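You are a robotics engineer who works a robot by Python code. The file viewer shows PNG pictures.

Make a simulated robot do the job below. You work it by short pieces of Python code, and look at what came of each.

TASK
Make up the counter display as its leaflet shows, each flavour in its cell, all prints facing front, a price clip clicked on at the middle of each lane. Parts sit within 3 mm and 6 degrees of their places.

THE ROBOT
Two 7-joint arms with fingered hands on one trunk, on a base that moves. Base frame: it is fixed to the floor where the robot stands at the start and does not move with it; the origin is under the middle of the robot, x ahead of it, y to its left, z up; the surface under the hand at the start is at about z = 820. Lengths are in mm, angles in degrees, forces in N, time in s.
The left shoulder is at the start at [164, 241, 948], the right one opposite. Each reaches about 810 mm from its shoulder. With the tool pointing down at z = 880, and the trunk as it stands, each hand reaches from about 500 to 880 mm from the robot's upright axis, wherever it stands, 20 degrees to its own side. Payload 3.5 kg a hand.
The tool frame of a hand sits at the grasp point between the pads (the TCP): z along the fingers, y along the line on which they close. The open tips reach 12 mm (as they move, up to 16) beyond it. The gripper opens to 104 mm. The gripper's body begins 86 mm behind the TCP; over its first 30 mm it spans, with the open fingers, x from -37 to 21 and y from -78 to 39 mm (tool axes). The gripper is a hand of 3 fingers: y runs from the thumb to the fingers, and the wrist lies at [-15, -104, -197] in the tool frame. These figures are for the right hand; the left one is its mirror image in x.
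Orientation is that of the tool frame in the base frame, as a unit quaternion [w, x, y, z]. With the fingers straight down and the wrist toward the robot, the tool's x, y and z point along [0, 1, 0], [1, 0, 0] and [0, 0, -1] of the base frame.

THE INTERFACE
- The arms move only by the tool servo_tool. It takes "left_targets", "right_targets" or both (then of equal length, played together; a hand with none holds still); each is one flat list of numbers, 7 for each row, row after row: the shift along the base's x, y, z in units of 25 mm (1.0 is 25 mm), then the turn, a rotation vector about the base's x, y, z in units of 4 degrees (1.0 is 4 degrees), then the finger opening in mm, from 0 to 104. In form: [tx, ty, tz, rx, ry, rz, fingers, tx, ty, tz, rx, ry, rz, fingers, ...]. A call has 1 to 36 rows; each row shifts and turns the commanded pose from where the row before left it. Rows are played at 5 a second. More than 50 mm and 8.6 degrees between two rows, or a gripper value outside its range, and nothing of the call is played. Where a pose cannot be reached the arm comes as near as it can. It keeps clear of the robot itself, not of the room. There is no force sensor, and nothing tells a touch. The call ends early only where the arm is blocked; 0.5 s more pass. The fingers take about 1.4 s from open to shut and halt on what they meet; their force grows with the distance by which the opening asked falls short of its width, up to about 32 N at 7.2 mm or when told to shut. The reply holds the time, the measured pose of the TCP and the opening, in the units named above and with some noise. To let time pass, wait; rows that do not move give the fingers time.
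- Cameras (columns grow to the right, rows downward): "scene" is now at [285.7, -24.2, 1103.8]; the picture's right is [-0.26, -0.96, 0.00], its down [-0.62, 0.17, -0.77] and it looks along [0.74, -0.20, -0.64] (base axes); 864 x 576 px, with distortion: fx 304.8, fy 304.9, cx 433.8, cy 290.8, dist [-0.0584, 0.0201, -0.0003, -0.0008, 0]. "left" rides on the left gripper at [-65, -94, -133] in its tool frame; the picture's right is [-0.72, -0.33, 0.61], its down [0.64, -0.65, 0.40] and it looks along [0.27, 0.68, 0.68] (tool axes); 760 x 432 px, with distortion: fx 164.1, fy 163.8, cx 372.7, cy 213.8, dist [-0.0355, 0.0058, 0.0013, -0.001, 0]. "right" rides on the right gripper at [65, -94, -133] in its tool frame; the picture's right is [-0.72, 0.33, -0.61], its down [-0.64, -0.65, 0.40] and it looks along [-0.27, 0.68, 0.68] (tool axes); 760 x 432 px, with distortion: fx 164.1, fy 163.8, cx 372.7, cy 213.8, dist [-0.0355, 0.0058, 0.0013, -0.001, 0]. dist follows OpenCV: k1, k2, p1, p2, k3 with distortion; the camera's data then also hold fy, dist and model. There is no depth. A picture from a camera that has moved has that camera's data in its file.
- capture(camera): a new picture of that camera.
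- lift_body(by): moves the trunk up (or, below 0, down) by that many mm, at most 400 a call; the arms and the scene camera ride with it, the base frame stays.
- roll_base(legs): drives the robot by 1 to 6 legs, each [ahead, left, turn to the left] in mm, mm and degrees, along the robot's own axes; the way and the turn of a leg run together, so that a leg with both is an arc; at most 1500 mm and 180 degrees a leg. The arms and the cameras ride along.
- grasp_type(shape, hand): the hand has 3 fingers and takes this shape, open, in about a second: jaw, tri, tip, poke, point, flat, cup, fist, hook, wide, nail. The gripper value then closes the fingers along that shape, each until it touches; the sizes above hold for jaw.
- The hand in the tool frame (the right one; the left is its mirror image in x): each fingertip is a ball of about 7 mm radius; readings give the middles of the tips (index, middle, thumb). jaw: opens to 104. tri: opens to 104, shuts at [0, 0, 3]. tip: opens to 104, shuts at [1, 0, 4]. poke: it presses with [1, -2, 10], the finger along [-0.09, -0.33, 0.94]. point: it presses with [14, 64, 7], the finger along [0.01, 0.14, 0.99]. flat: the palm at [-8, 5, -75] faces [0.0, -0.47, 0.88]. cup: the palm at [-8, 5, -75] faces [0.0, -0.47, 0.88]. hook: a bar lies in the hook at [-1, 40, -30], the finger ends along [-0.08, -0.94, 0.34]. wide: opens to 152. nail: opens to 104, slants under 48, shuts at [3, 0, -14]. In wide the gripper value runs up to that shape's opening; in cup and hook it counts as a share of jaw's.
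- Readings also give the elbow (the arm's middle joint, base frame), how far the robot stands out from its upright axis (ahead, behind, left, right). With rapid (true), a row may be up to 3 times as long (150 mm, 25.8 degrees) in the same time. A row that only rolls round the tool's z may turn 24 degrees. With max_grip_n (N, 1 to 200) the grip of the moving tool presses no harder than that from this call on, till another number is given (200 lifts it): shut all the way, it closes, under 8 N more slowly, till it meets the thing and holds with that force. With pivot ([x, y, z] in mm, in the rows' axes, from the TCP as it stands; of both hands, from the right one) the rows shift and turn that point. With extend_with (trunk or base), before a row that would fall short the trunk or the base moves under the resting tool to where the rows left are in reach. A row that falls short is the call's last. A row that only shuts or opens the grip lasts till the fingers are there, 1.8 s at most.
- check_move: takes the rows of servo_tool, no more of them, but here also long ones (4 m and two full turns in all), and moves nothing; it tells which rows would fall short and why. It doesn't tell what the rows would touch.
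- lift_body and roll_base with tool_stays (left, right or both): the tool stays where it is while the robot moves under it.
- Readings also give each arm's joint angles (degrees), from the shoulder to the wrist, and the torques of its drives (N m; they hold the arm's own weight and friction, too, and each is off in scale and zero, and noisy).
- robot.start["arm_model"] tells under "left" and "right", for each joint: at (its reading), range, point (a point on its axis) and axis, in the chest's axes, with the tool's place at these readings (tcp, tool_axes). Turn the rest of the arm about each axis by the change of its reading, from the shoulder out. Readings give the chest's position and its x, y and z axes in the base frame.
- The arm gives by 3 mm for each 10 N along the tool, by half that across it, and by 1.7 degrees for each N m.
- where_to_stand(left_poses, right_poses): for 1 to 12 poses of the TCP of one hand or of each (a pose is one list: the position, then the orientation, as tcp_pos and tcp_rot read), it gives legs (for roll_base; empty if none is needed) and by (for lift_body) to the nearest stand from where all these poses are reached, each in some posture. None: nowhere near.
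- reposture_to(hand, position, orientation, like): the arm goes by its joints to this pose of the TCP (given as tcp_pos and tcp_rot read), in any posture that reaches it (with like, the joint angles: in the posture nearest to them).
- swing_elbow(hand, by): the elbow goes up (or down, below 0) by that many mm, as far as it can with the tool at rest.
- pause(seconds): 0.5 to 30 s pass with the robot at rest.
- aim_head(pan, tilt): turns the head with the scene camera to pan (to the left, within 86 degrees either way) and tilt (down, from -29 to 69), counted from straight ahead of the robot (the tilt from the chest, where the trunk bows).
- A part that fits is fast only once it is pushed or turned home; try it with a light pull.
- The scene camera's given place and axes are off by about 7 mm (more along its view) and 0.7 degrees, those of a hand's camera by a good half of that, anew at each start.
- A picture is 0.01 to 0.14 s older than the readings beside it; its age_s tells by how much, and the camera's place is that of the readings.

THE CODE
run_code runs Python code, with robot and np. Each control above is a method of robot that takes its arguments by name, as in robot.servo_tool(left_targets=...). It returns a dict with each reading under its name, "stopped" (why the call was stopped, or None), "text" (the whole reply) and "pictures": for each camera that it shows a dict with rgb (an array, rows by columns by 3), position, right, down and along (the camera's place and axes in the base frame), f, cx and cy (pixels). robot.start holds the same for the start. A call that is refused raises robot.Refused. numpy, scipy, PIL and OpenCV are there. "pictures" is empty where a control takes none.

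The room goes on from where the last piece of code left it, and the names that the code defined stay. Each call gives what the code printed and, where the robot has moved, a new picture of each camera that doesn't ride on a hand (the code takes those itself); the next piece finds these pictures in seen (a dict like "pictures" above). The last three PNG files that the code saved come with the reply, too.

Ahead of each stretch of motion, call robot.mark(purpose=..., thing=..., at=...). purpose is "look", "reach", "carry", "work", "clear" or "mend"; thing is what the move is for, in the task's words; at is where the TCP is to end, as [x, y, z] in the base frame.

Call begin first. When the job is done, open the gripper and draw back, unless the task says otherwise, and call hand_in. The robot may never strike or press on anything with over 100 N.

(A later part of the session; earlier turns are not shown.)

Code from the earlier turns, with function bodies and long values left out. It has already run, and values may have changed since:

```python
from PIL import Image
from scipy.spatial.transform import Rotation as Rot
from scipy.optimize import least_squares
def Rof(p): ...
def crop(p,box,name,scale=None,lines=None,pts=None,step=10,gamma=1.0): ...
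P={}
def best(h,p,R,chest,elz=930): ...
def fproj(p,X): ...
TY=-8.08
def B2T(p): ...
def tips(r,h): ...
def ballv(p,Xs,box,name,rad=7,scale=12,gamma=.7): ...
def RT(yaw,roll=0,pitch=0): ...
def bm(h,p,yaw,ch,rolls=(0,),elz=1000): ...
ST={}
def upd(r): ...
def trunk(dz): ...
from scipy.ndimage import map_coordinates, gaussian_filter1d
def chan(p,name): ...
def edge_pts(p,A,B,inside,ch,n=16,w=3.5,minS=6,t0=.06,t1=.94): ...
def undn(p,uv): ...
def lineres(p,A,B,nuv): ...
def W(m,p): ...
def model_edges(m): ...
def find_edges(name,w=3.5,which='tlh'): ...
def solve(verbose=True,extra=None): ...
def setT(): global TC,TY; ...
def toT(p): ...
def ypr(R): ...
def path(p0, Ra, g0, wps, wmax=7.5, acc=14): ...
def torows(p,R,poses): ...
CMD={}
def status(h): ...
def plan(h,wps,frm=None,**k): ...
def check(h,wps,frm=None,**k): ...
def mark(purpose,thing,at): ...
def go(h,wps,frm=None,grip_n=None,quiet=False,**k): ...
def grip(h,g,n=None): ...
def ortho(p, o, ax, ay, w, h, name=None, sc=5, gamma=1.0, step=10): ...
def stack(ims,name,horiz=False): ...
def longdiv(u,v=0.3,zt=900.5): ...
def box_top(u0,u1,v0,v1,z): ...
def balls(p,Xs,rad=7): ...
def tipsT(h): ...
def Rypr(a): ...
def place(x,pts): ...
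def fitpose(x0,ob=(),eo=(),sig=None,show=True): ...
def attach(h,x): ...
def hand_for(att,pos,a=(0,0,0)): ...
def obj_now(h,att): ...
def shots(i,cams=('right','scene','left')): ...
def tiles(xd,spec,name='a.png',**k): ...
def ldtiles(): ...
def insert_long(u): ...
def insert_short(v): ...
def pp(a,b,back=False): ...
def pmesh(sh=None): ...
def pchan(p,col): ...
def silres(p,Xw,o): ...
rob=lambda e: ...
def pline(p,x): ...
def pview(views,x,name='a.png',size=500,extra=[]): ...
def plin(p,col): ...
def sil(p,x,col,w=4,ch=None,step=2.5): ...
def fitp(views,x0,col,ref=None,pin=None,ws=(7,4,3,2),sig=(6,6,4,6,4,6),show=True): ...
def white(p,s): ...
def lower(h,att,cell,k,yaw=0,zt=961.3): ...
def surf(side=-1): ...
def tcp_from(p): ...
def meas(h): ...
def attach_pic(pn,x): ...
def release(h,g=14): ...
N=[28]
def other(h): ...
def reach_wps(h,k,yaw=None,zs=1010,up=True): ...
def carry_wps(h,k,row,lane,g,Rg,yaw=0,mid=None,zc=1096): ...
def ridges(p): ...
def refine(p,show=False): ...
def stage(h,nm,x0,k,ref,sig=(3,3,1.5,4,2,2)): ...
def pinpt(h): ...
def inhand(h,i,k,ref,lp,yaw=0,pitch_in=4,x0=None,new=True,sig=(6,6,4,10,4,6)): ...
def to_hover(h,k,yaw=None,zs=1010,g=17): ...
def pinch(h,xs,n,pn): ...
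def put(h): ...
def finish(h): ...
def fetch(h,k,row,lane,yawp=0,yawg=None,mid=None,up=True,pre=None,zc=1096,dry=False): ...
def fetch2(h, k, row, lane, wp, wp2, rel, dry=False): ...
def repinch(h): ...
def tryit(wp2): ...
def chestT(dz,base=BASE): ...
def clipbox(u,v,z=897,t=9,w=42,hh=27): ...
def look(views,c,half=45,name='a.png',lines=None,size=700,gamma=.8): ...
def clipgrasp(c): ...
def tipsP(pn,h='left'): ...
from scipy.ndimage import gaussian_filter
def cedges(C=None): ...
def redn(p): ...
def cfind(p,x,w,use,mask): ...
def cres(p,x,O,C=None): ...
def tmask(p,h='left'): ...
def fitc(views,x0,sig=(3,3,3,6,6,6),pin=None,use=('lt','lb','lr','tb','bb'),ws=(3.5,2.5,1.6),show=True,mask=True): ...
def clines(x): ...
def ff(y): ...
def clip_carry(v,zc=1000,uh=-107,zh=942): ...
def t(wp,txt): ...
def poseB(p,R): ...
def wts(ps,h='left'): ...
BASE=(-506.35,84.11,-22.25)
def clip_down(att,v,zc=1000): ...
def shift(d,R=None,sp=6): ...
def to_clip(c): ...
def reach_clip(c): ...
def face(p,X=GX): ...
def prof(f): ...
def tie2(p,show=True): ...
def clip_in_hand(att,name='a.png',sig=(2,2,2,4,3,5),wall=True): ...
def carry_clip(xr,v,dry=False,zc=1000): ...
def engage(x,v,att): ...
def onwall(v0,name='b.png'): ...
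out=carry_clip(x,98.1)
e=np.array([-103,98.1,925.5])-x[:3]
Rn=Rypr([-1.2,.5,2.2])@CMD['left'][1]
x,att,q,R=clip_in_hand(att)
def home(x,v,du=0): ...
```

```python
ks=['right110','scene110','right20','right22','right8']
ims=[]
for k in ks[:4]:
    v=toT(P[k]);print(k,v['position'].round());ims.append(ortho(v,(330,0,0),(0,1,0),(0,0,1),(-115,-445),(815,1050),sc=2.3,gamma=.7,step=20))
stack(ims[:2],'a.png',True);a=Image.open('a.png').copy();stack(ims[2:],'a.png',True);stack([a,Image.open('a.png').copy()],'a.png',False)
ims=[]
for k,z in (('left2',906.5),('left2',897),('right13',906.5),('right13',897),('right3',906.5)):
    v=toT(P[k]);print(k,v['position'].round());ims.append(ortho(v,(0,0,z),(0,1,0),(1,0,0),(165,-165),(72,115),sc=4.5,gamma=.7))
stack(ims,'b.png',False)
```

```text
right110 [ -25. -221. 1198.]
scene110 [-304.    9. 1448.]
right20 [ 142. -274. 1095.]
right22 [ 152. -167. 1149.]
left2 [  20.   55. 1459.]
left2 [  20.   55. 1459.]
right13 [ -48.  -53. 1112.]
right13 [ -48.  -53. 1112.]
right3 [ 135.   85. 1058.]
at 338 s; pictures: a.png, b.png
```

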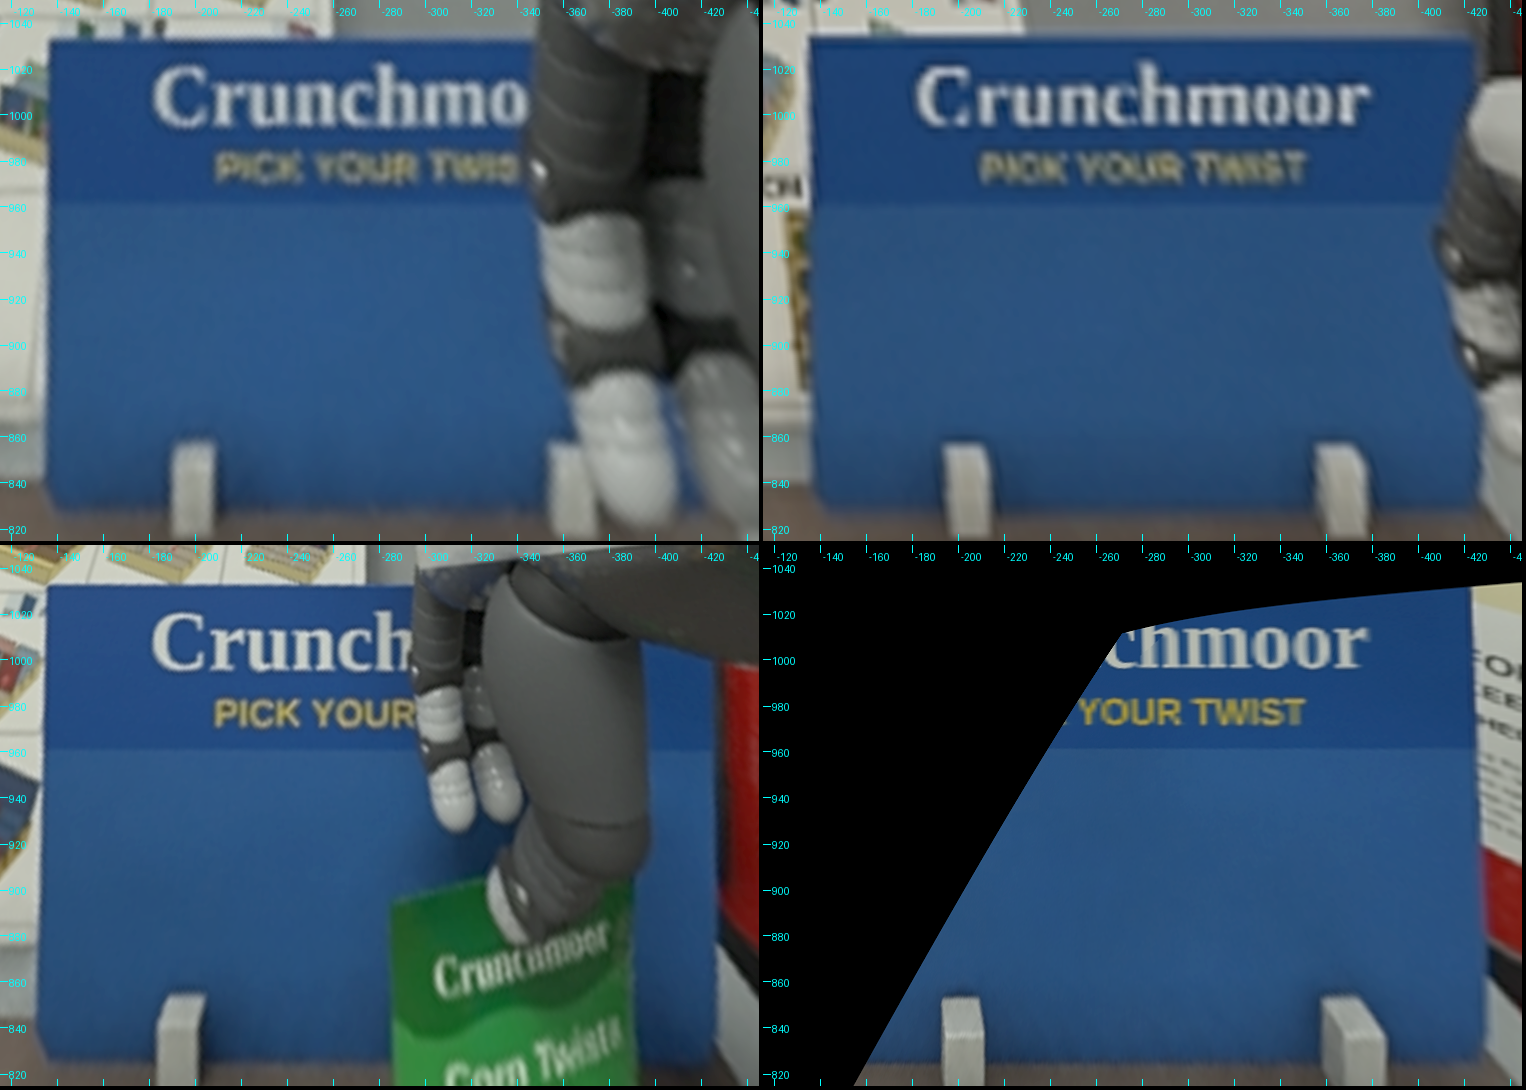

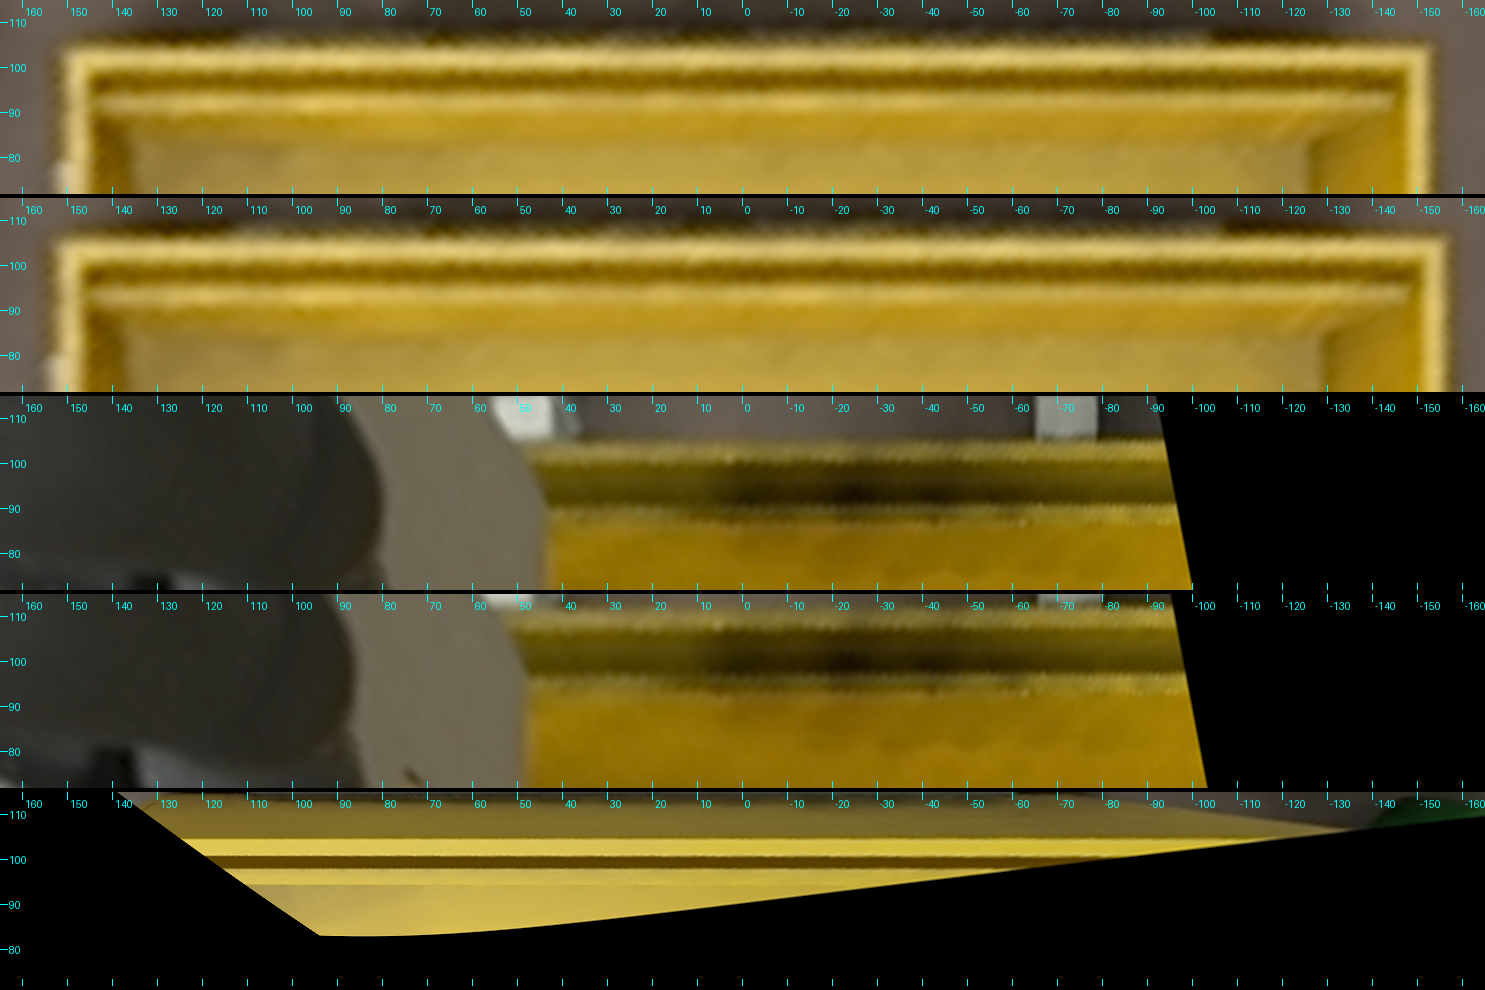

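```python
HP=dict(w=144.,H=199.,b=72.)
def hedges(C=None):
    C=C or HP;w,H,b=C['w'],C['H'],C['b'];t=-1.5
    return [((t,w,-5),(t,w,-H+16),(0,-1,0),'L'),((t,-w,-5),(t,-w,-H+16),(0,1,0),'R'),((1.5,w-4,0),(1.5,-w+4,0),(0,0,-1),'T'),((t,w-8,-H),(t,-w+8,-H),(0,0,1),'B'),((t,w-4,-b),(t,-w+4,-b),(0,0,1),'M')]
def hedg(p,x,C=None):
    c=Rypr(x[3:]).T@(p['position']-x[:3]);C=C or HP;out=[]
    for A,B,dr,nm in hedges(C):
        A,B=np.array(A,float),np.array(B,float)
        if nm=='L' and c[1]>C['w'] or nm=='R' and c[1]<-C['w']: A[0]=B[0]=1.5
        if nm=='T' and c[2]<0: A[0]=B[0]=-1.5
        out.append((A,B,dr,nm))
    return out
def hfind(p,x,w,use,n_=40):
    a=gaussian_filter(p['rgb'].astype(float),(.5,.5,0));Bl=(a[...,2]-a[...,0]);Lm=a.sum(2);out=[];Hh,Ww=Bl.shape
    for A,B,dr,nm in hedg(p,x):
        if nm not in use: continue
        ts=np.linspace(0,1,n_)[:,None];M=A*(1-ts)+B*ts;X=place(x,M);uv=fproj(p,X);uv2=fproj(p,place(x,M+(B-A)*.002));uv3=fproj(p,place(x,M+np.array(dr)));s=np.arange(-w,w+.01,.1);pts=[];ns=[];tt=[]
        for q,q2,q3,t_,Xw in zip(uv,uv2,uv3,ts[:,0],X):
            dd=Xw-p['position']
            if dd@p['along']/np.linalg.norm(dd)<.35 or not(w+4<q[0]<Ww-w-4 and w+4<q[1]<Hh-w-4): continue
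            d=(q2-q)/np.linalg.norm(q2-q);n=np.array([-d[1],d[0]]);n=n if n@(q3-q)>0 else -n;L=q+s[:,None]*n
            smp=lambda I:sum(map_coordinates(I,[L[:,1]+k*d[1],L[:,0]+k*d[0]],order=1) for k in(-1.5,-.7,0,.7,1.5))/5
            if nm=='M': dg=-np.gradient(gaussian_filter(smp(Lm),4));th=.4
            else:
                dg=np.sqrt(sum(np.gradient(gaussian_filter(smp(a[...,k]),4))**2 for k in range(3)));dg=dg*(np.gradient(gaussian_filter(smp(Bl),6))>0);th=.8
            i=np.argmax(dg)
            if i<2 or i>len(s)-3 or dg[i]<th: continue
            lo,hi=max(0,i-10),min(len(s),i+11);ww=np.maximum(dg[lo:hi]-dg[i]*.4,0);so=(ww*s[lo:hi]).sum()/ww.sum()
            px=lambda o:a[int(round((q+(so+o)*n)[1])),int(round((q+(so+o)*n)[0]))]
            blue=lambda c:c[2]>1.7*c[0] and c[2]>1.25*c[1]
            if not blue(px(2.5)) or blue(px(-2.5))!=(nm=='M'): continue
            pts.append(q+so*n);ns.append(n);tt.append(t_)
        if len(pts)>=4: out.append((nm,np.array(pts),np.array(ns),np.array(tt)))
    return out
def hres(p,x,O,C=None):
    E={e[3]:e for e in hedg(p,x,C)};r=[]
    for nm,pts,ns,tt in O:
        A,B=E[nm][:2];r.append(((pts-fproj(p,place(x,A+(B-A)*tt[:,None])))*ns).sum(1))
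    return r
def fith(views,x0,sig=(5,5,5,4,3,4),pin=None,use='LRTBM',ws=(5,3,2,1.6),show=True):
    x=np.array(x0,float);x0=x.copy()
    for w in ws:
        Os=[hfind(p,x,w,use) for p in views]
        def f(y):
            r=[(y-x0)/np.array(sig)]
            for p,O in zip(views,Os):
                for e in hres(p,y,O): e=e/(.3*max(1,w/2.5));r.append(np.sign(e)*np.sqrt(np.log1p(e*e))*np.sqrt(min(1,4/len(e))))
            if pin is not None: r.append(pin(y))
            return np.concatenate(r)
        s=least_squares(f,x);x=s.x
    if show: print('header',x,'+-',np.sqrt(np.diag(np.linalg.inv(s.jac.T@s.jac))),'bottom',place(x,[(0,HP['w'],-HP['H']),(0,-HP['w'],-HP['H'])]).ravel(),[[(o[0],len(e),round(float(np.median(e)),2)) for o,e in zip(O,hres(p,x,O))] for p,O in zip(views,Os)])
    fith.Os=Os;return x
def hlines(x):
    w,H,b=HP['w'],HP['H'],HP['b'];return [place(x,[(-1.5,w,-H),(-1.5,w,0),(-1.5,-w,0),(-1.5,-w,-H),(-1.5,w,-H)]),place(x,[(-1.5,w,-b),(-1.5,-w,-b)])]
VS=[toT(P[k]) for k in ('right110','scene110','right20','right22','scene128','right8','left60','scene9','right17')]
xh=fith(VS,[332,-279,1032,0,0,2],ws=(6,4,3,2))
for it in range(2):
    Os=fith.Os;kk=['w','H','b']
    def ff(y):
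        C=dict(zip(kk,y[:3]));r=[]
        for i,(v,O) in enumerate(zip(VS,Os)):
            d=y[9+3*i:12+3*i];r.append(d/1.)
            for e in hres(v,y[3:9]+np.r_[d,0,0,0],O,C): e=e/.3;r.append(np.sign(e)*np.sqrt(np.log1p(e*e))*np.sqrt(min(1,4/len(e))))
        return np.concatenate(r)
    s=least_squares(ff,np.r_[[HP[k] for k in kk],xh,np.zeros(3*len(VS))]);HP.update(zip(kk,s.x[:3]));print(s.x[:9],s.x[9:].reshape(-1,3).round(1).tolist());xh=fith(VS,s.x[3:9],ws=(2.5,2))
```

```text
header [ 331.64 -278.09 1032.3    -0.28   -0.25    1.51] +- [0.25 0.11 0.16 0.05 0.07 0.08] bottom [ 327.1  -134.95  832.73  325.66 -422.94  834.  ] [[('L', 40, 0.4), ('T', 30, 0.22), ('B', 29, -0.08), ('M', 28, 0.85)], [('L', 40, 0.17), ('R', 24, -0.39), ('T', 40, 0.12), ('B', 33, -0.23), ('M', 37, 0.73)], [('L', 40, -0.29), ('R', 34, -0.45), ('T', 22, 0.1), ('B', 22, -0.43), ('M', 27, 1.17)], [('R', 39, 0.04), ('B', 30, 0.27), ('M', 16, 2.17)], [('L', 40, -0.21), ('R', 40, 0.15), ('T', 40, -0.58), ('B', 32, -0.16), ('M', 38, 1.15)], [('L', 10, 0.61), ('R', 9, -0.47), ('B', 11, -0.77)], [('L', 40, 0.61), ('R', 28, -0.42), ('T', 29, -0.27), ('B', 33, 0.14), ('M', 39, 1.29)], [('L', 4, 0.38), ('T', 13, 0.21)], [('L', 37, -0.31), ('R', 40, 0.98), ('T', 30, 0.32), ('B', 26, 0.22), ('M', 38, 1.16)]]
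[ 144.78  199.59   70.01  332.57 -279.62 1031.82   -0.02   -0.03    1.63] [[0.3, -0.4, -0.2], [-0.2, -0.2, 0.0], [-0.5, 0.4, 0.1], [0.4, -0.5, -0.3], [0.8, 0.8, 1.0], [-1.4, 0.3, -0.5], [0.3, -0.8, 0.7], [-0.2, -0.1, -0.4], [0.4, 0.5, -0.5]]
header [ 331.93 -278.86 1032.25   -0.04   -0.16    1.45] +- [0.25 0.11 0.16 0.05 0.06 0.08] bottom [ 326.98 -134.62  832.33  326.78 -424.17  833.12] [[('L', 40, 0.5), ('T', 29, 0.25), ('B', 29, -0.06), ('M', 29, 0.17)], [('L', 40, 0.26), ('R', 22, -0.22), ('T', 40, 0.2), ('B', 34, -0.16), ('M', 37, 0.06)], [('L', 40, -0.07), ('R', 34, -0.11), ('T', 22, 0.15), ('B', 22, -0.38), ('M', 27, -0.06)], [('R', 39, 0.06), ('B', 30, 0.2), ('M', 25, 0.62)], [('L', 40, -0.15), ('R', 40, 0.34), ('T', 40, -0.53), ('B', 32, -0.1), ('M', 37, 0.62)], [('L', 10, 0.41), ('R', 8, -0.8), ('B', 11, -0.85)], [('L', 40, 0.63), ('R', 28, -0.28), ('T', 29, -0.25), ('B', 33, 0.22), ('M', 39, 0.45)], [('L', 4, 0.36), ('T', 13, 0.23)], [('L', 36, -0.32), ('R', 40, 0.74), ('T', 34, 1.11), ('B', 24, 0.1), ('M', 38, -0.38)]]
[ 144.88  199.7    69.77  332.61 -279.73 1031.74    0.01    0.03    1.62] [[0.4, -0.4, -0.2], [-0.2, -0.3, 0.0], [-0.5, 0.4, 0.1], [0.3, -0.3, 0.2], [0.8, 0.7, 1.1], [-1.4, 0.4, -0.5], [0.4, -0.8, 0.7], [-0.2, -0.1, -0.4], [0.5, 0.5, -0.9]]
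header [ 331.98 -278.97 1032.14   -0.01   -0.13    1.43] +- [0.26 0.11 0.16 0.05 0.06 0.08] bottom [ 327.02 -134.55  832.16  326.96 -424.32  832.84] [[('L', 40, 0.51), ('T', 29, 0.21), ('B', 28, -0.02), ('M', 29, 0.1)], [('L', 40, 0.28), ('R', 22, -0.2), ('T', 40, 0.17), ('B', 34, -0.14), ('M', 37, -0.01)], [('L', 40, -0.07), ('R', 34, -0.09), ('T', 22, 0.1), ('B', 22, -0.37), ('M', 26, -0.18)], [('R', 39, 0.06), ('B', 30, 0.18), ('M', 25, 0.45)], [('L', 40, -0.13), ('R', 40, 0.36), ('T', 40, -0.57), ('B', 32, -0.07), ('M', 37, 0.57)], [('L', 10, 0.43), ('R', 7, -0.83), ('B', 10, -0.83)], [('L', 40, 0.63), ('R', 28, -0.26), ('T', 29, -0.3), ('B', 33, 0.24), ('M', 39, 0.38)], [('L', 4, 0.36), ('T', 13, 0.2)], [('L', 36, -0.25), ('R', 40, 0.7), ('T', 34, 1.03), ('B', 24, 0.04), ('M', 38, -0.51)]]
at 338 s; pictures: none, as the robot has not moved
```

```python
Rh=RT(0,0,-5);PS=[(333,-278,1023),(333,-278,1065),(200,-150,1118),(96,0,1118),(98,0,1028)]
res_=[]
for bu in (-480,-450,-425):
  for bv in (84,40,0,-50,-100):
    for hd in (0,10,20,30):
      for dz in (335,270,200):
        b=(bu,bv,hd);ch=chestT(dz,b);a=[best('right',p,Rh,ch)[0] for p in PS]
        if min(a)>12: res_.append((np.hypot(bu-BASE[0],bv-BASE[1])+3*abs(hd+22)+abs(dz-335),bu,bv,hd,dz,np.round(a)))
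for r in sorted(res_,key=lambda r:r[0])[:22]: print(r)
```

```text
(np.float64(177.35007436997216), -425, 84, 10, 335, array([30., 35., 44., 23., 26.]))
(np.float64(182.35010736458275), -450, 84, 20, 335, array([37., 41., 40., 19., 21.]))
(np.float64(182.35022960051774), -480, 84, 30, 335, array([34., 38., 40., 16., 18.]))
(np.float64(188.5392597765943), -425, 40, 10, 335, array([39., 42., 44., 28., 30.]))
(np.float64(197.2413680271064), -450, 0, 10, 335, array([16., 25., 48., 38., 39.]))
(np.float64(197.56126466182667), -450, 40, 20, 335, array([45., 48., 40., 23., 25.]))
(np.float64(207.35007436997216), -425, 84, 20, 335, array([52., 55., 34., 13., 16.]))
(np.float64(207.3810723905214), -480, 40, 30, 335, array([44., 47., 39., 19., 22.]))
(np.float64(213.01416409990716), -425, 0, 10, 335, array([43., 46., 45., 33., 35.]))
(np.float64(214.14087927857312), -480, 0, 20, 335, array([27., 32., 48., 34., 36.]))
(np.float64(217.35010736458275), -450, 84, 10, 270, array([24., 23., 48., 27., 26.]))
(np.float64(217.35022960051774), -480, 84, 20, 270, array([26., 25., 46., 24., 22.]))
(np.float64(218.5392597765943), -425, 40, 20, 335, array([58., 61., 33., 18., 20.]))
(np.float64(223.5392597765943), -425, 40, 0, 270, array([18., 16., 48., 37., 36.]))
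(np.float64(227.2413680271064), -450, 0, 20, 335, array([50., 52., 40., 28., 30.]))
(np.float64(227.56126466182667), -450, 40, 30, 335, array([60., 62., 31., 13., 15.]))
(np.float64(232.56126466182667), -450, 40, 10, 270, array([35., 35., 45., 32., 30.]))
(np.float64(241.46757233143063), -450, -50, 10, 335, array([24., 29., 47., 38., 38.]))
(np.float64(242.35007436997216), -425, 84, 10, 270, array([46., 45., 42., 22., 20.]))
(np.float64(242.3810723905214), -480, 40, 20, 270, array([38., 37., 43., 28., 26.]))
(np.float64(243.01416409990716), -425, 0, 20, 335, array([62., 64., 34., 23., 25.]))
(np.float64(244.14087927857312), -480, 0, 30, 335, array([50., 52., 39., 24., 26.]))
at 338 s; pictures: none, as the robot has not moved
```

```python
p,R=CMD['left']
wp=[(p+[0,0,10],R,0,5,3),(np.r_[-112,p[1],945],R,0,18,8),(np.r_[-112,p[1],1000],R,0,30,16),(np.array([-50,100,1040.]),RT(-25,0,-5),45,35)]
assert check('left',wp,frm=CMD['left'])
mark('clear','price clip',wp[-1][0]);go('left',wp[:2],frm=CMD['left'],quiet=True)
N[0]+=1;v=tie2(shots(N[0],('left',))[0]);fitc([v],[-103,97.4,909.5,0,0,0],sig=(.2,3,3,.3,2,.5),mask=False,use=('lt','lb','lr','ll','bb'))
go('left',wp[2:],frm=CMD['left'],grip_n=10)
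mark('reach','header card',(333,-278,1023))
r=upd(robot.roll_base(legs=[[64.7,-52.2,39.25]]));BASE=(*B2T(np.r_[ST['robot x, y, heading'][:2],0])[:2],ST['robot x, y, heading'][2]-TY);print(r['stopped'],BASE);status('left');status('right')
CMD['left']=meas('left');CMD['right']=meas('right')
N[0]+=1;V=shots(N[0],('right','scene','left'));V=[refine(v,show=True) for v in V]
xh=fith(V[:2],[332.5,-279.6,1031.8,0,0,1.6],sig=(1.5,1.5,1,.3,.3,.3),ws=(3,2,1.6))
ortho(V[1],(0,0,961.2),(0,1,0),(1,0,0),(160,-160),(-130,90),'b.png',sc=4.5)
ortho(V[1],(-105,0,0),(0,1,0),(0,0,1),(165,-165),(850,925),'a.png',sc=4.5,gamma=.7)
for v0 in (98.1,0,-98.7): fitc([V[1]],[-103,v0,909.5,0,0,0],sig=(.2,3,3,.3,1,.5),use=('lt','lb','lr','ll'),ws=(2.5,2,1.5))
```

```text
10 rows: every row is in reach
tie2 [ 0.07  1.08 -0.17  0.12  0.03 -0.12] 1 ncc 0.95
clip [-103.05   97.79  909.16    0.18   -0.78    0.15] +- [0.2  0.37 0.37 0.28 0.96 0.4 ] [[('lt', 18, 0.05), ('lb', 18, 0.09), ('lr', 18, 0.17), ('ll', 15, 0.46), ('bb', 18, 0.05)]]
left T [ -47.97   97.72 1041.51] ypr [-25.21   0.16  -5.26] w 42.4 q [ 110.   51. -123.  138.   36.  -70.  100.] elb [-100.  414. 1333.] t 340.9
None (np.float64(-445.97427629357253), np.float64(34.26292966700403), np.float64(16.84935431266096))
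left T [ -97.62  330.44 1039.44] ypr [13.99  0.05 -5.16] w 44.5 q [ 110.   51. -123.  138.   36.  -70.  100.] elb [-342.  546. 1330.] t 343.3
right T [ 134.74 -101.79 1070.04] ypr [16.48 -0.13 -5.8 ] w 23.4 q [ 107.   65. -112.  117.   50.  -55.   67.] elb [-113. -395. 1314.] t 343.3
refine right 20 [ 0.14 -0.29  1.07  0.02 -0.06 -0.13] {(0, -5): 1.1, (0, 43.8): -0.2, (0, 103): -0.1, (1, -49): 0.1}
refine scene 5 [ 0.02  0.11  0.02  0.05 -0.01  0.02] {(0, -103): -0.0, (1, -149.1): -0.0, (1, -49): 0.6, (1, 149.1): -0.0}
refine left 6 [ 0.7   0.57  0.07  0.06 -0.12 -0.01] {(0, -103): -0.0, (0, -53.8): -0.1, (1, 149.1): -0.0}
header [ 332.19 -279.13 1032.29    0.01   -0.25    1.98] +- [0.89 0.59 0.6  0.19 0.2  0.21] bottom [ 325.26 -135.11  832.09  325.29 -424.87  833.33] [[('L', 13, 0.3), ('R', 39, -0.58), ('T', 5, 0.56), ('B', 23, -0.15), ('M', 21, 0.41)], [('L', 18, -0.08), ('R', 31, 0.23), ('B', 34, -0.22), ('M', 24, 0.23)]]
clip [-103.05   98.55  907.2     0.07   -0.22    0.14] +- [0.2  0.34 0.8  0.29 0.93 0.47] [[('lt', 18, 0.05), ('lb', 18, 0.15), ('lr', 18, 0.18), ('ll', 18, 0.21)]]
clip [-103.04   -0.87  907.87    0.     -0.19    0.14] +- [0.2  0.32 0.79 0.29 0.91 0.47] [[('lt', 18, 0.06), ('lb', 18, 0.08), ('lr', 18, 0.19), ('ll', 18, 0.27)]]
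clip [-103.03  -99.67  908.62   -0.11   -0.1     0.16] +- [0.2  0.38 0.74 0.28 0.91 0.46] [[('lt', 18, 0.09), ('lb', 18, 0.08), ('lr', 17, 0.27), ('ll', 18, 0.19)]]
at 343 s; pictures: scene, b.png, a.png
```

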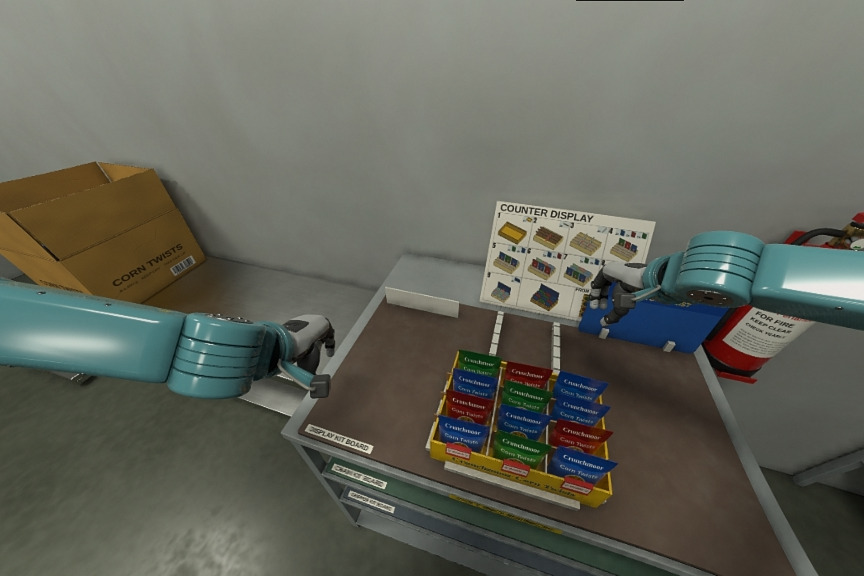

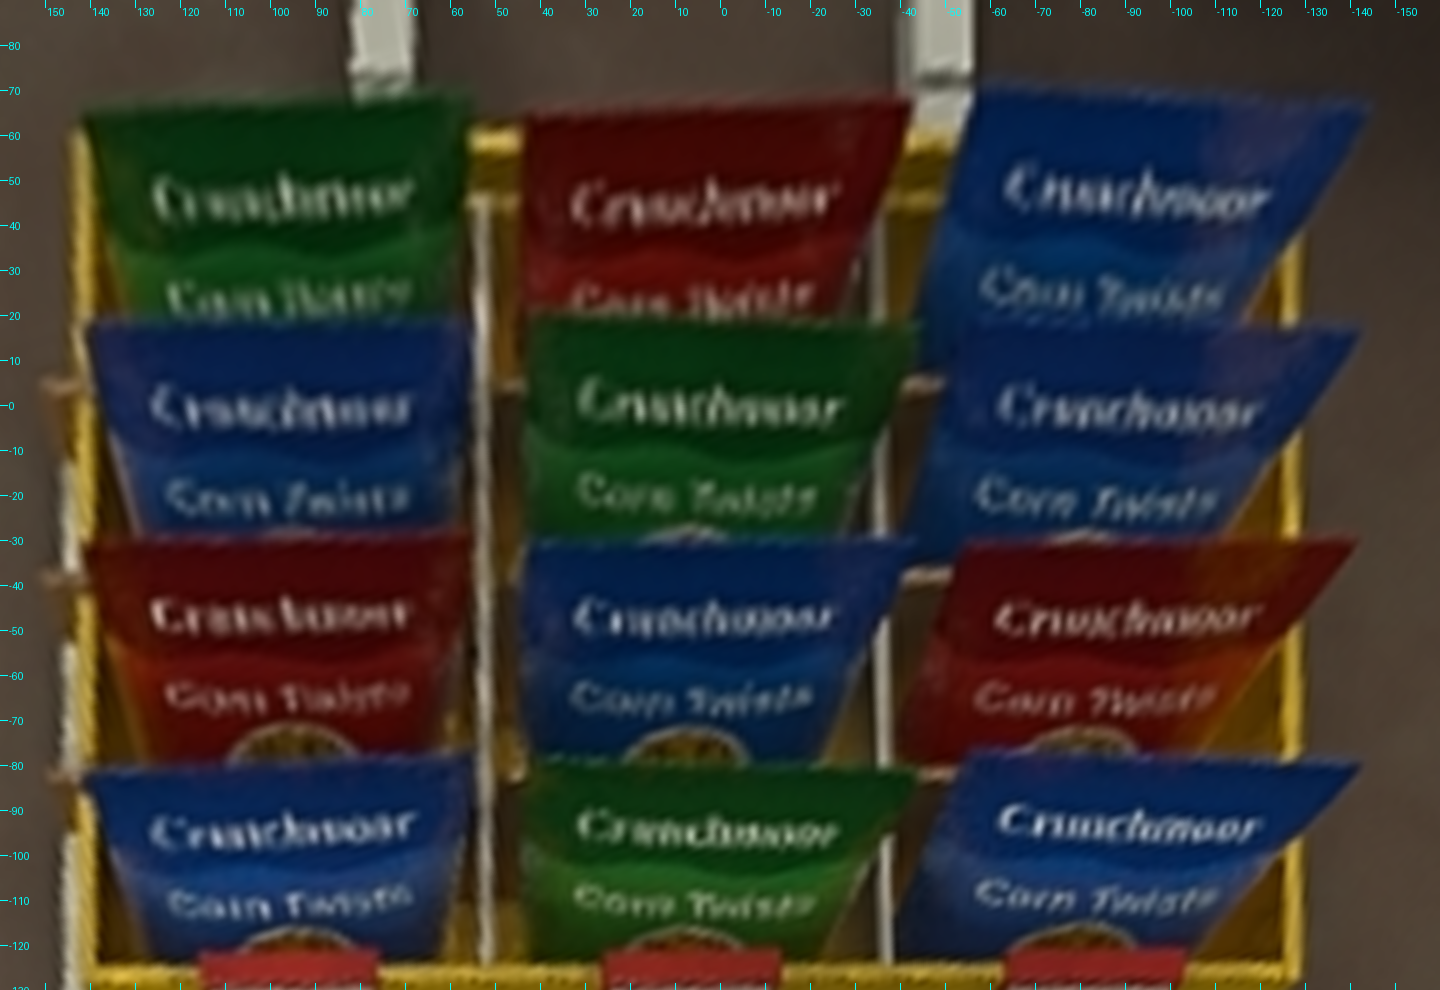

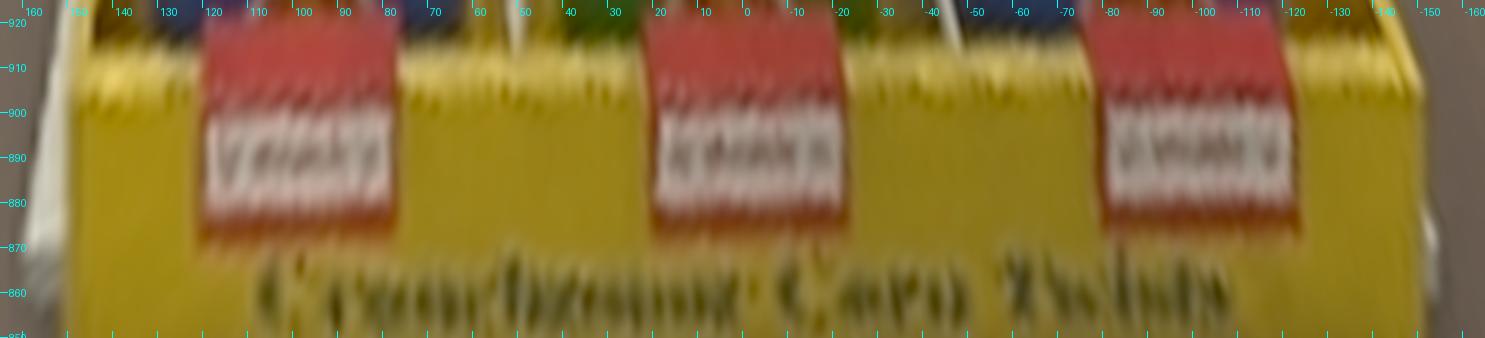

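```python
Rh=RT(0,0,-4.5);g=np.array([333,-279.6,1023.])
wp=[(g+[-3,0,45],Rh,20,45,16),(g,Rh,18,16)]
wp2=[(g+[0,0,40],Rh,0,15,15),(np.array([200,-150,1118.]),Rh,0,40,30),(np.array([97,0,1112.]),Rh,0,30),(np.array([98,0,1025.]),Rh,0,20)]
assert check('right',wp+wp2,frm=CMD['right'])
mark('reach','header card',g);go('right',wp,frm=CMD['right'])
N[0]+=1;V=shots(N[0],('right','scene'));q,R=tcp_from(P['right%d'%N[0]])
xh=fith(V[:1],[332.5,-279.6,1031.8,0,0,1.6],sig=(2,2,1.5,.3,.3,.3),ws=(4,3,2,1.6));print('tips',tipsP('right%d'%N[0],'right')-xh[:3])
crop(V[0],(0,0,760,432),'a.png',scale=2,lines=hlines(xh),step=50,gamma=.8)
```

```text
29 rows: every row is in reach
right T [ 335.45 -279.94 1023.24] ypr [ 0.04  0.03 -4.49] w 18.7 q [  91.   48. -105.   42.   90.  -37.   17.] elb [ -57. -317. 1267.] t 346.7
header [ 336.28 -279.84 1032.79    0.16    0.34    2.61] +- [0.46 0.55 0.55 0.13 0.15 0.14] bottom [ 326.77 -133.8   834.16  327.59 -423.56  832.44] [[('L', 40, 0.02), ('R', 40, 0.27), ('T', 33, -0.16), ('B', 33, -0.24), ('M', 39, -0.08)]]
tips [[ 15.53   6.34 -12.4 ]
 [ 15.78 -11.36 -12.8 ]
 [-16.99   0.61 -14.72]]
at 347 s; pictures: scene, a.png
```

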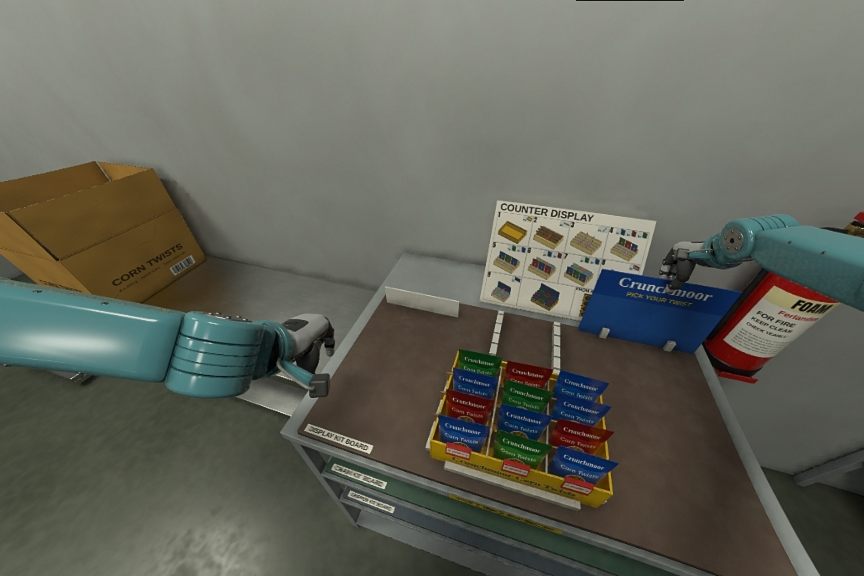

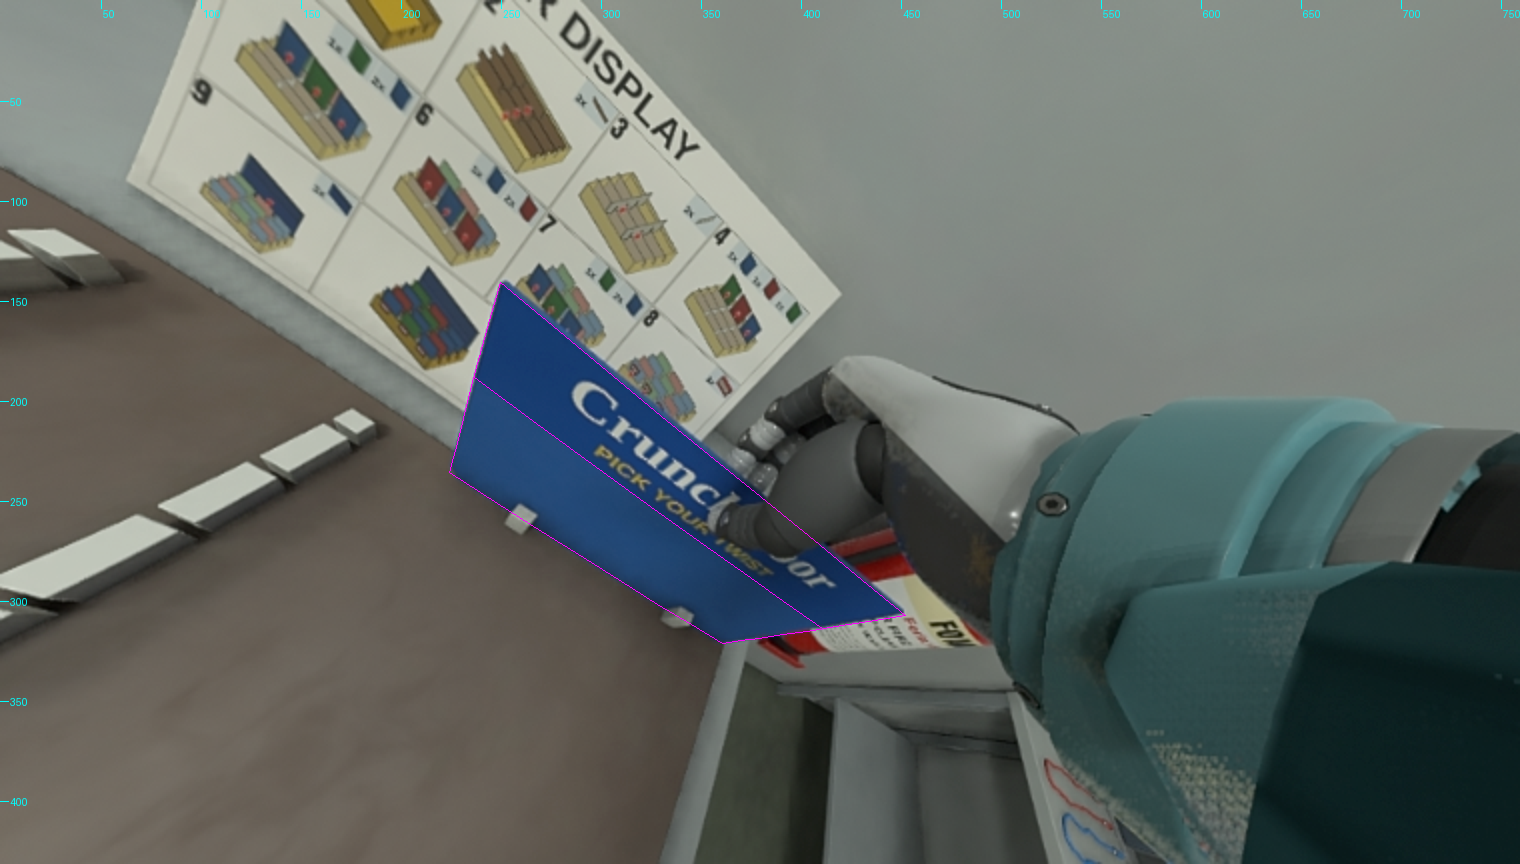

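```python
fith([refine(V[1])],[332.5,-279.6,1031.8,0,0,1.6],sig=(3,2,1,.3,.3,1),ws=(3,2,1.6))
atth=(R.T@(xh[:3]-q),R.T@Rypr(xh[3:]))
mark('carry','header card',(97,0,1112));grip('right',0,25)
def head_in_hand(att,cams=('right','scene'),tie=True,ws=(9,6,4,2.5,1.6),sig=(3,3,3,6,3,5),name='a.png',use='LRTBM'):
    N[0]+=1;V=shots(N[0],cams);q,R=tcp_from(P['right%d'%N[0]])
    if tie:
        v=refine(V[0],show=True);D=Rof(v).T@Rof(V[0]);q=v['position']+D@(q-V[0]['position']);R=D@R;V=[v]+[refine(w) for w in V[1:]]
    x0=np.r_[q+R@att[0],Rot.from_matrix(R@att[1]).as_euler('ZXY',degrees=True)]
    x=fith(V[:1],x0,sig=sig,ws=ws,use=use)
    xo=[fith([w],x,sig=(3,3,3,1,1,1),ws=(3,2,1.6),use=use) for w in V[1:]]
    print('tips in header',((np.array(ST['right_fingertips'])@R.T+q-x[:3])@Rypr(x[3:])).ravel())
    crop(V[0],(150,60,520,400),name,scale=3,lines=hlines(x),step=50,gamma=.8)
    return x,(R.T@(x[:3]-q),R.T@Rypr(x[3:])),V,xo
p,Rc=CMD['right'];go('right',[(p+[1,0,32],Rc,0,12,10),(p+[-35,30,70],Rc,0,25)],frm=CMD['right'])
x,atth,V,xo=head_in_hand(atth,tie=False)
```

```text
header [ 334.25 -279.75 1032.05    0.05    0.02    2.76] +- [1.11 0.57 0.72 0.18 0.16 0.25] bottom [ 324.5  -134.8   832.64  324.77 -424.57  832.54] [[('L', 40, 0.02), ('R', 40, 0.02), ('T', 37, 0.02), ('B', 33, -0.11), ('M', 40, 0.08)]]
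right T [ 335.37 -279.79 1022.93] ypr [ 0.06  0.02 -4.48] w 0.0 q [  91.   48. -105.   42.   90.  -37.   17.] elb [ -57. -317. 1267.] t 348.1
  tips [[5.1, 6.4, 3.8], [-12.3, 7.0, 4.4], [0.3, -5.5, 2.9]]
right T [ 298.81 -248.78 1094.3 ] ypr [-0.01 -0.13 -4.62] w 0.0 q [ 106.   57. -111.   67.   77.  -46.   36.] elb [ -79. -358. 1317.] t 349.7
header [ 299.1  -248.51 1103.93   -1.22    1.29    2.02] +- [0.37 0.62 0.45 0.15 0.18 0.12] bottom [ 295.24  -99.06  907.67  289.08 -388.68  901.15] [[('L', 39, 0.04), ('R', 40, 0.05), ('T', 33, -0.07), ('B', 40, 0.0), ('M', 39, -0.13)]]
header [ 298.1  -250.93 1103.72   -1.22    1.15    1.85] +- [1.57 0.63 0.96 0.28 0.19 0.25] bottom [ 294.84 -101.97  907.07  288.65 -391.62  901.26] [[('L', 40, -0.01), ('R', 40, -0.01), ('T', 37, 0.03), ('B', 40, 0.0), ('M', 40, 0.07)]]
tips in header [  4.86   6.19 -11.66   5.86 -12.32 -12.33  -5.83   0.04 -12.98]
at 350 s; pictures: scene, a.png
```

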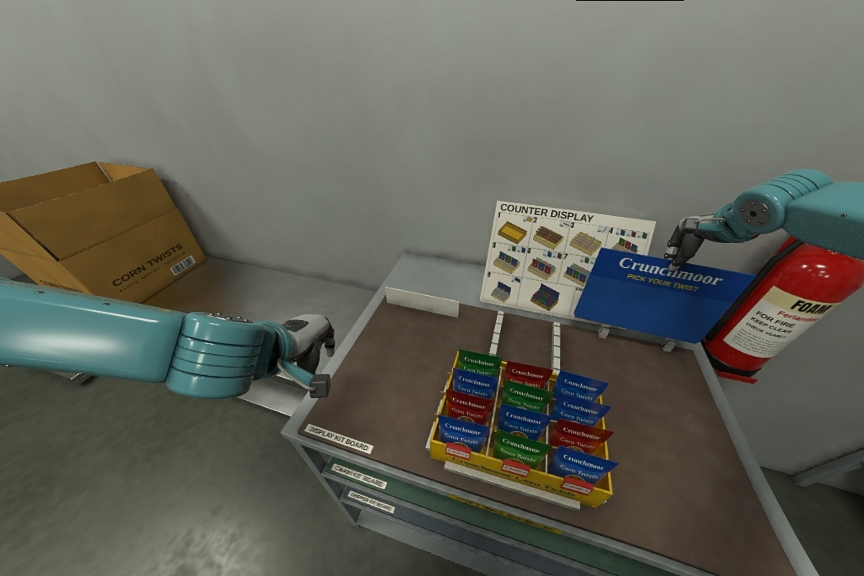

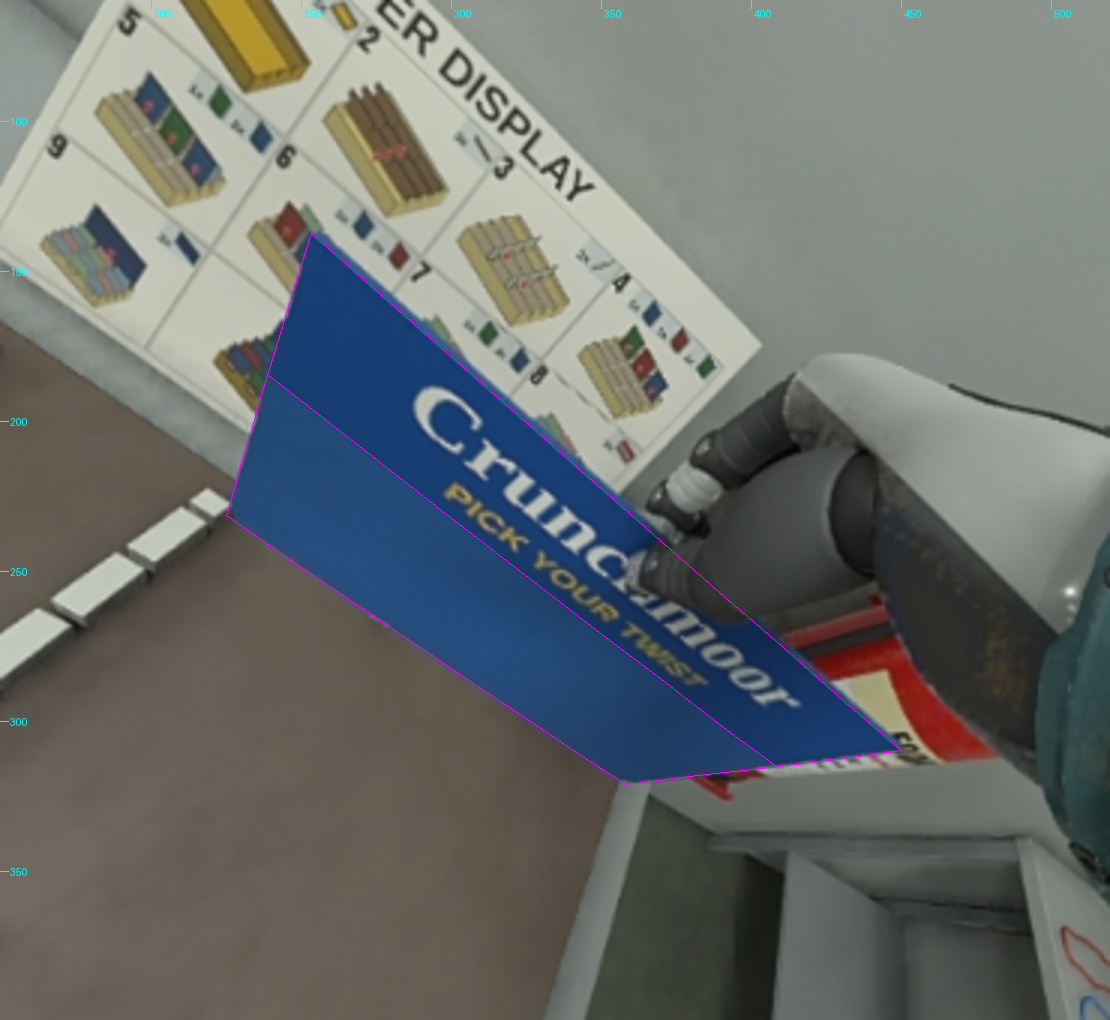

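```python
p,Rp=hand_for(atth,(96.5,-.4,1118.2));print(p,ypr(Rp))
wp=[(p+[40,-25,8],Rp,0,38,25),(p,Rp,0,18)]
assert check('right',wp+[(p+[2,0,-86],Rp,0,18)],frm=CMD['right'])
mark('carry','header card',p);go('right',wp,frm=CMD['right'])
x,atth,V,xo=head_in_hand(atth,cams=('right','scene','left'),ws=(4,2.5,1.6),sig=(2,2,2,2,2,2))
POCK=[[(101,-147,906.5),(101,147,906.5)],[(96.1,-147,899),(96.1,147,899)],[(80,147,906.5),(101,147,906.5)],[(80,-147,906.5),(101,-147,906.5)]]
stack([ortho(V[0],(0,0,906.5),(0,1,0),(1,0,0),(165,-165),(65,125),sc=4.5,gamma=.7),ortho(V[1],(97,0,0),(0,1,0),(0,0,1),(165,-165),(880,980),sc=4.5,gamma=.7)],'b.png',False)
look([V[2]],(98,145,915),half=60,name='c.png',lines=hlines(x)+POCK,size=700)
```

```text
[  95.8    -0.47 1108.75] [ 1.13 -1.42 -6.67]
17 rows: every row is in reach
right T [  96.23   -1.54 1109.96] ypr [ 1.16 -1.3  -6.72] w 0.0 q [ 113.   41. -111.  119.   54.  -81.   99.] elb [ -56. -287. 1359.] t 352.5
refine right 19 [ 0.39 -0.51  1.17 -0.12 -0.12 -0.06] {(0, -53.8): 0.3, (0, -5): 0.8, (0, 43.8): -0.4, (0, 103): -0.1, (1, 49): 0.2}
header [  96.04   -1.82 1121.23    0.69   -0.48   -0.82] +- [0.36 0.57 0.44 0.15 0.16 0.12] bottom [  97.19  141.42  920.35  100.67 -148.32  922.77] [[('L', 40, 0.01), ('R', 40, 0.01), ('T', 33, -0.11), ('B', 40, 0.08), ('M', 39, -0.15)]]
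header [  95.28   -0.21 1119.33    0.28   -0.63   -1.68] +- [0.93 0.7  0.77 0.35 0.26 0.26] bottom [ 100.45  142.49  918.13  101.87 -147.26  921.33] [[('L', 40, -0.06), ('R', 40, -0.0), ('T', 36, -0.08), ('B', 28, 0.37), ('M', 40, -0.23)]]
header [  95.54   -0.33 1118.68    0.68   -0.57   -0.78] +- [2.67 1.15 1.2  0.83 0.35 0.86] bottom [  96.56  142.58  917.57   99.99 -147.15  920.45] [[('L', 37, 0.01), ('M', 9, 0.01)]]
tips in header [  5.25   7.14 -11.51   6.57 -10.28 -13.08  -5.47   0.13 -13.22]
at 353 s; pictures: scene, a.png, b.png, c.png
```

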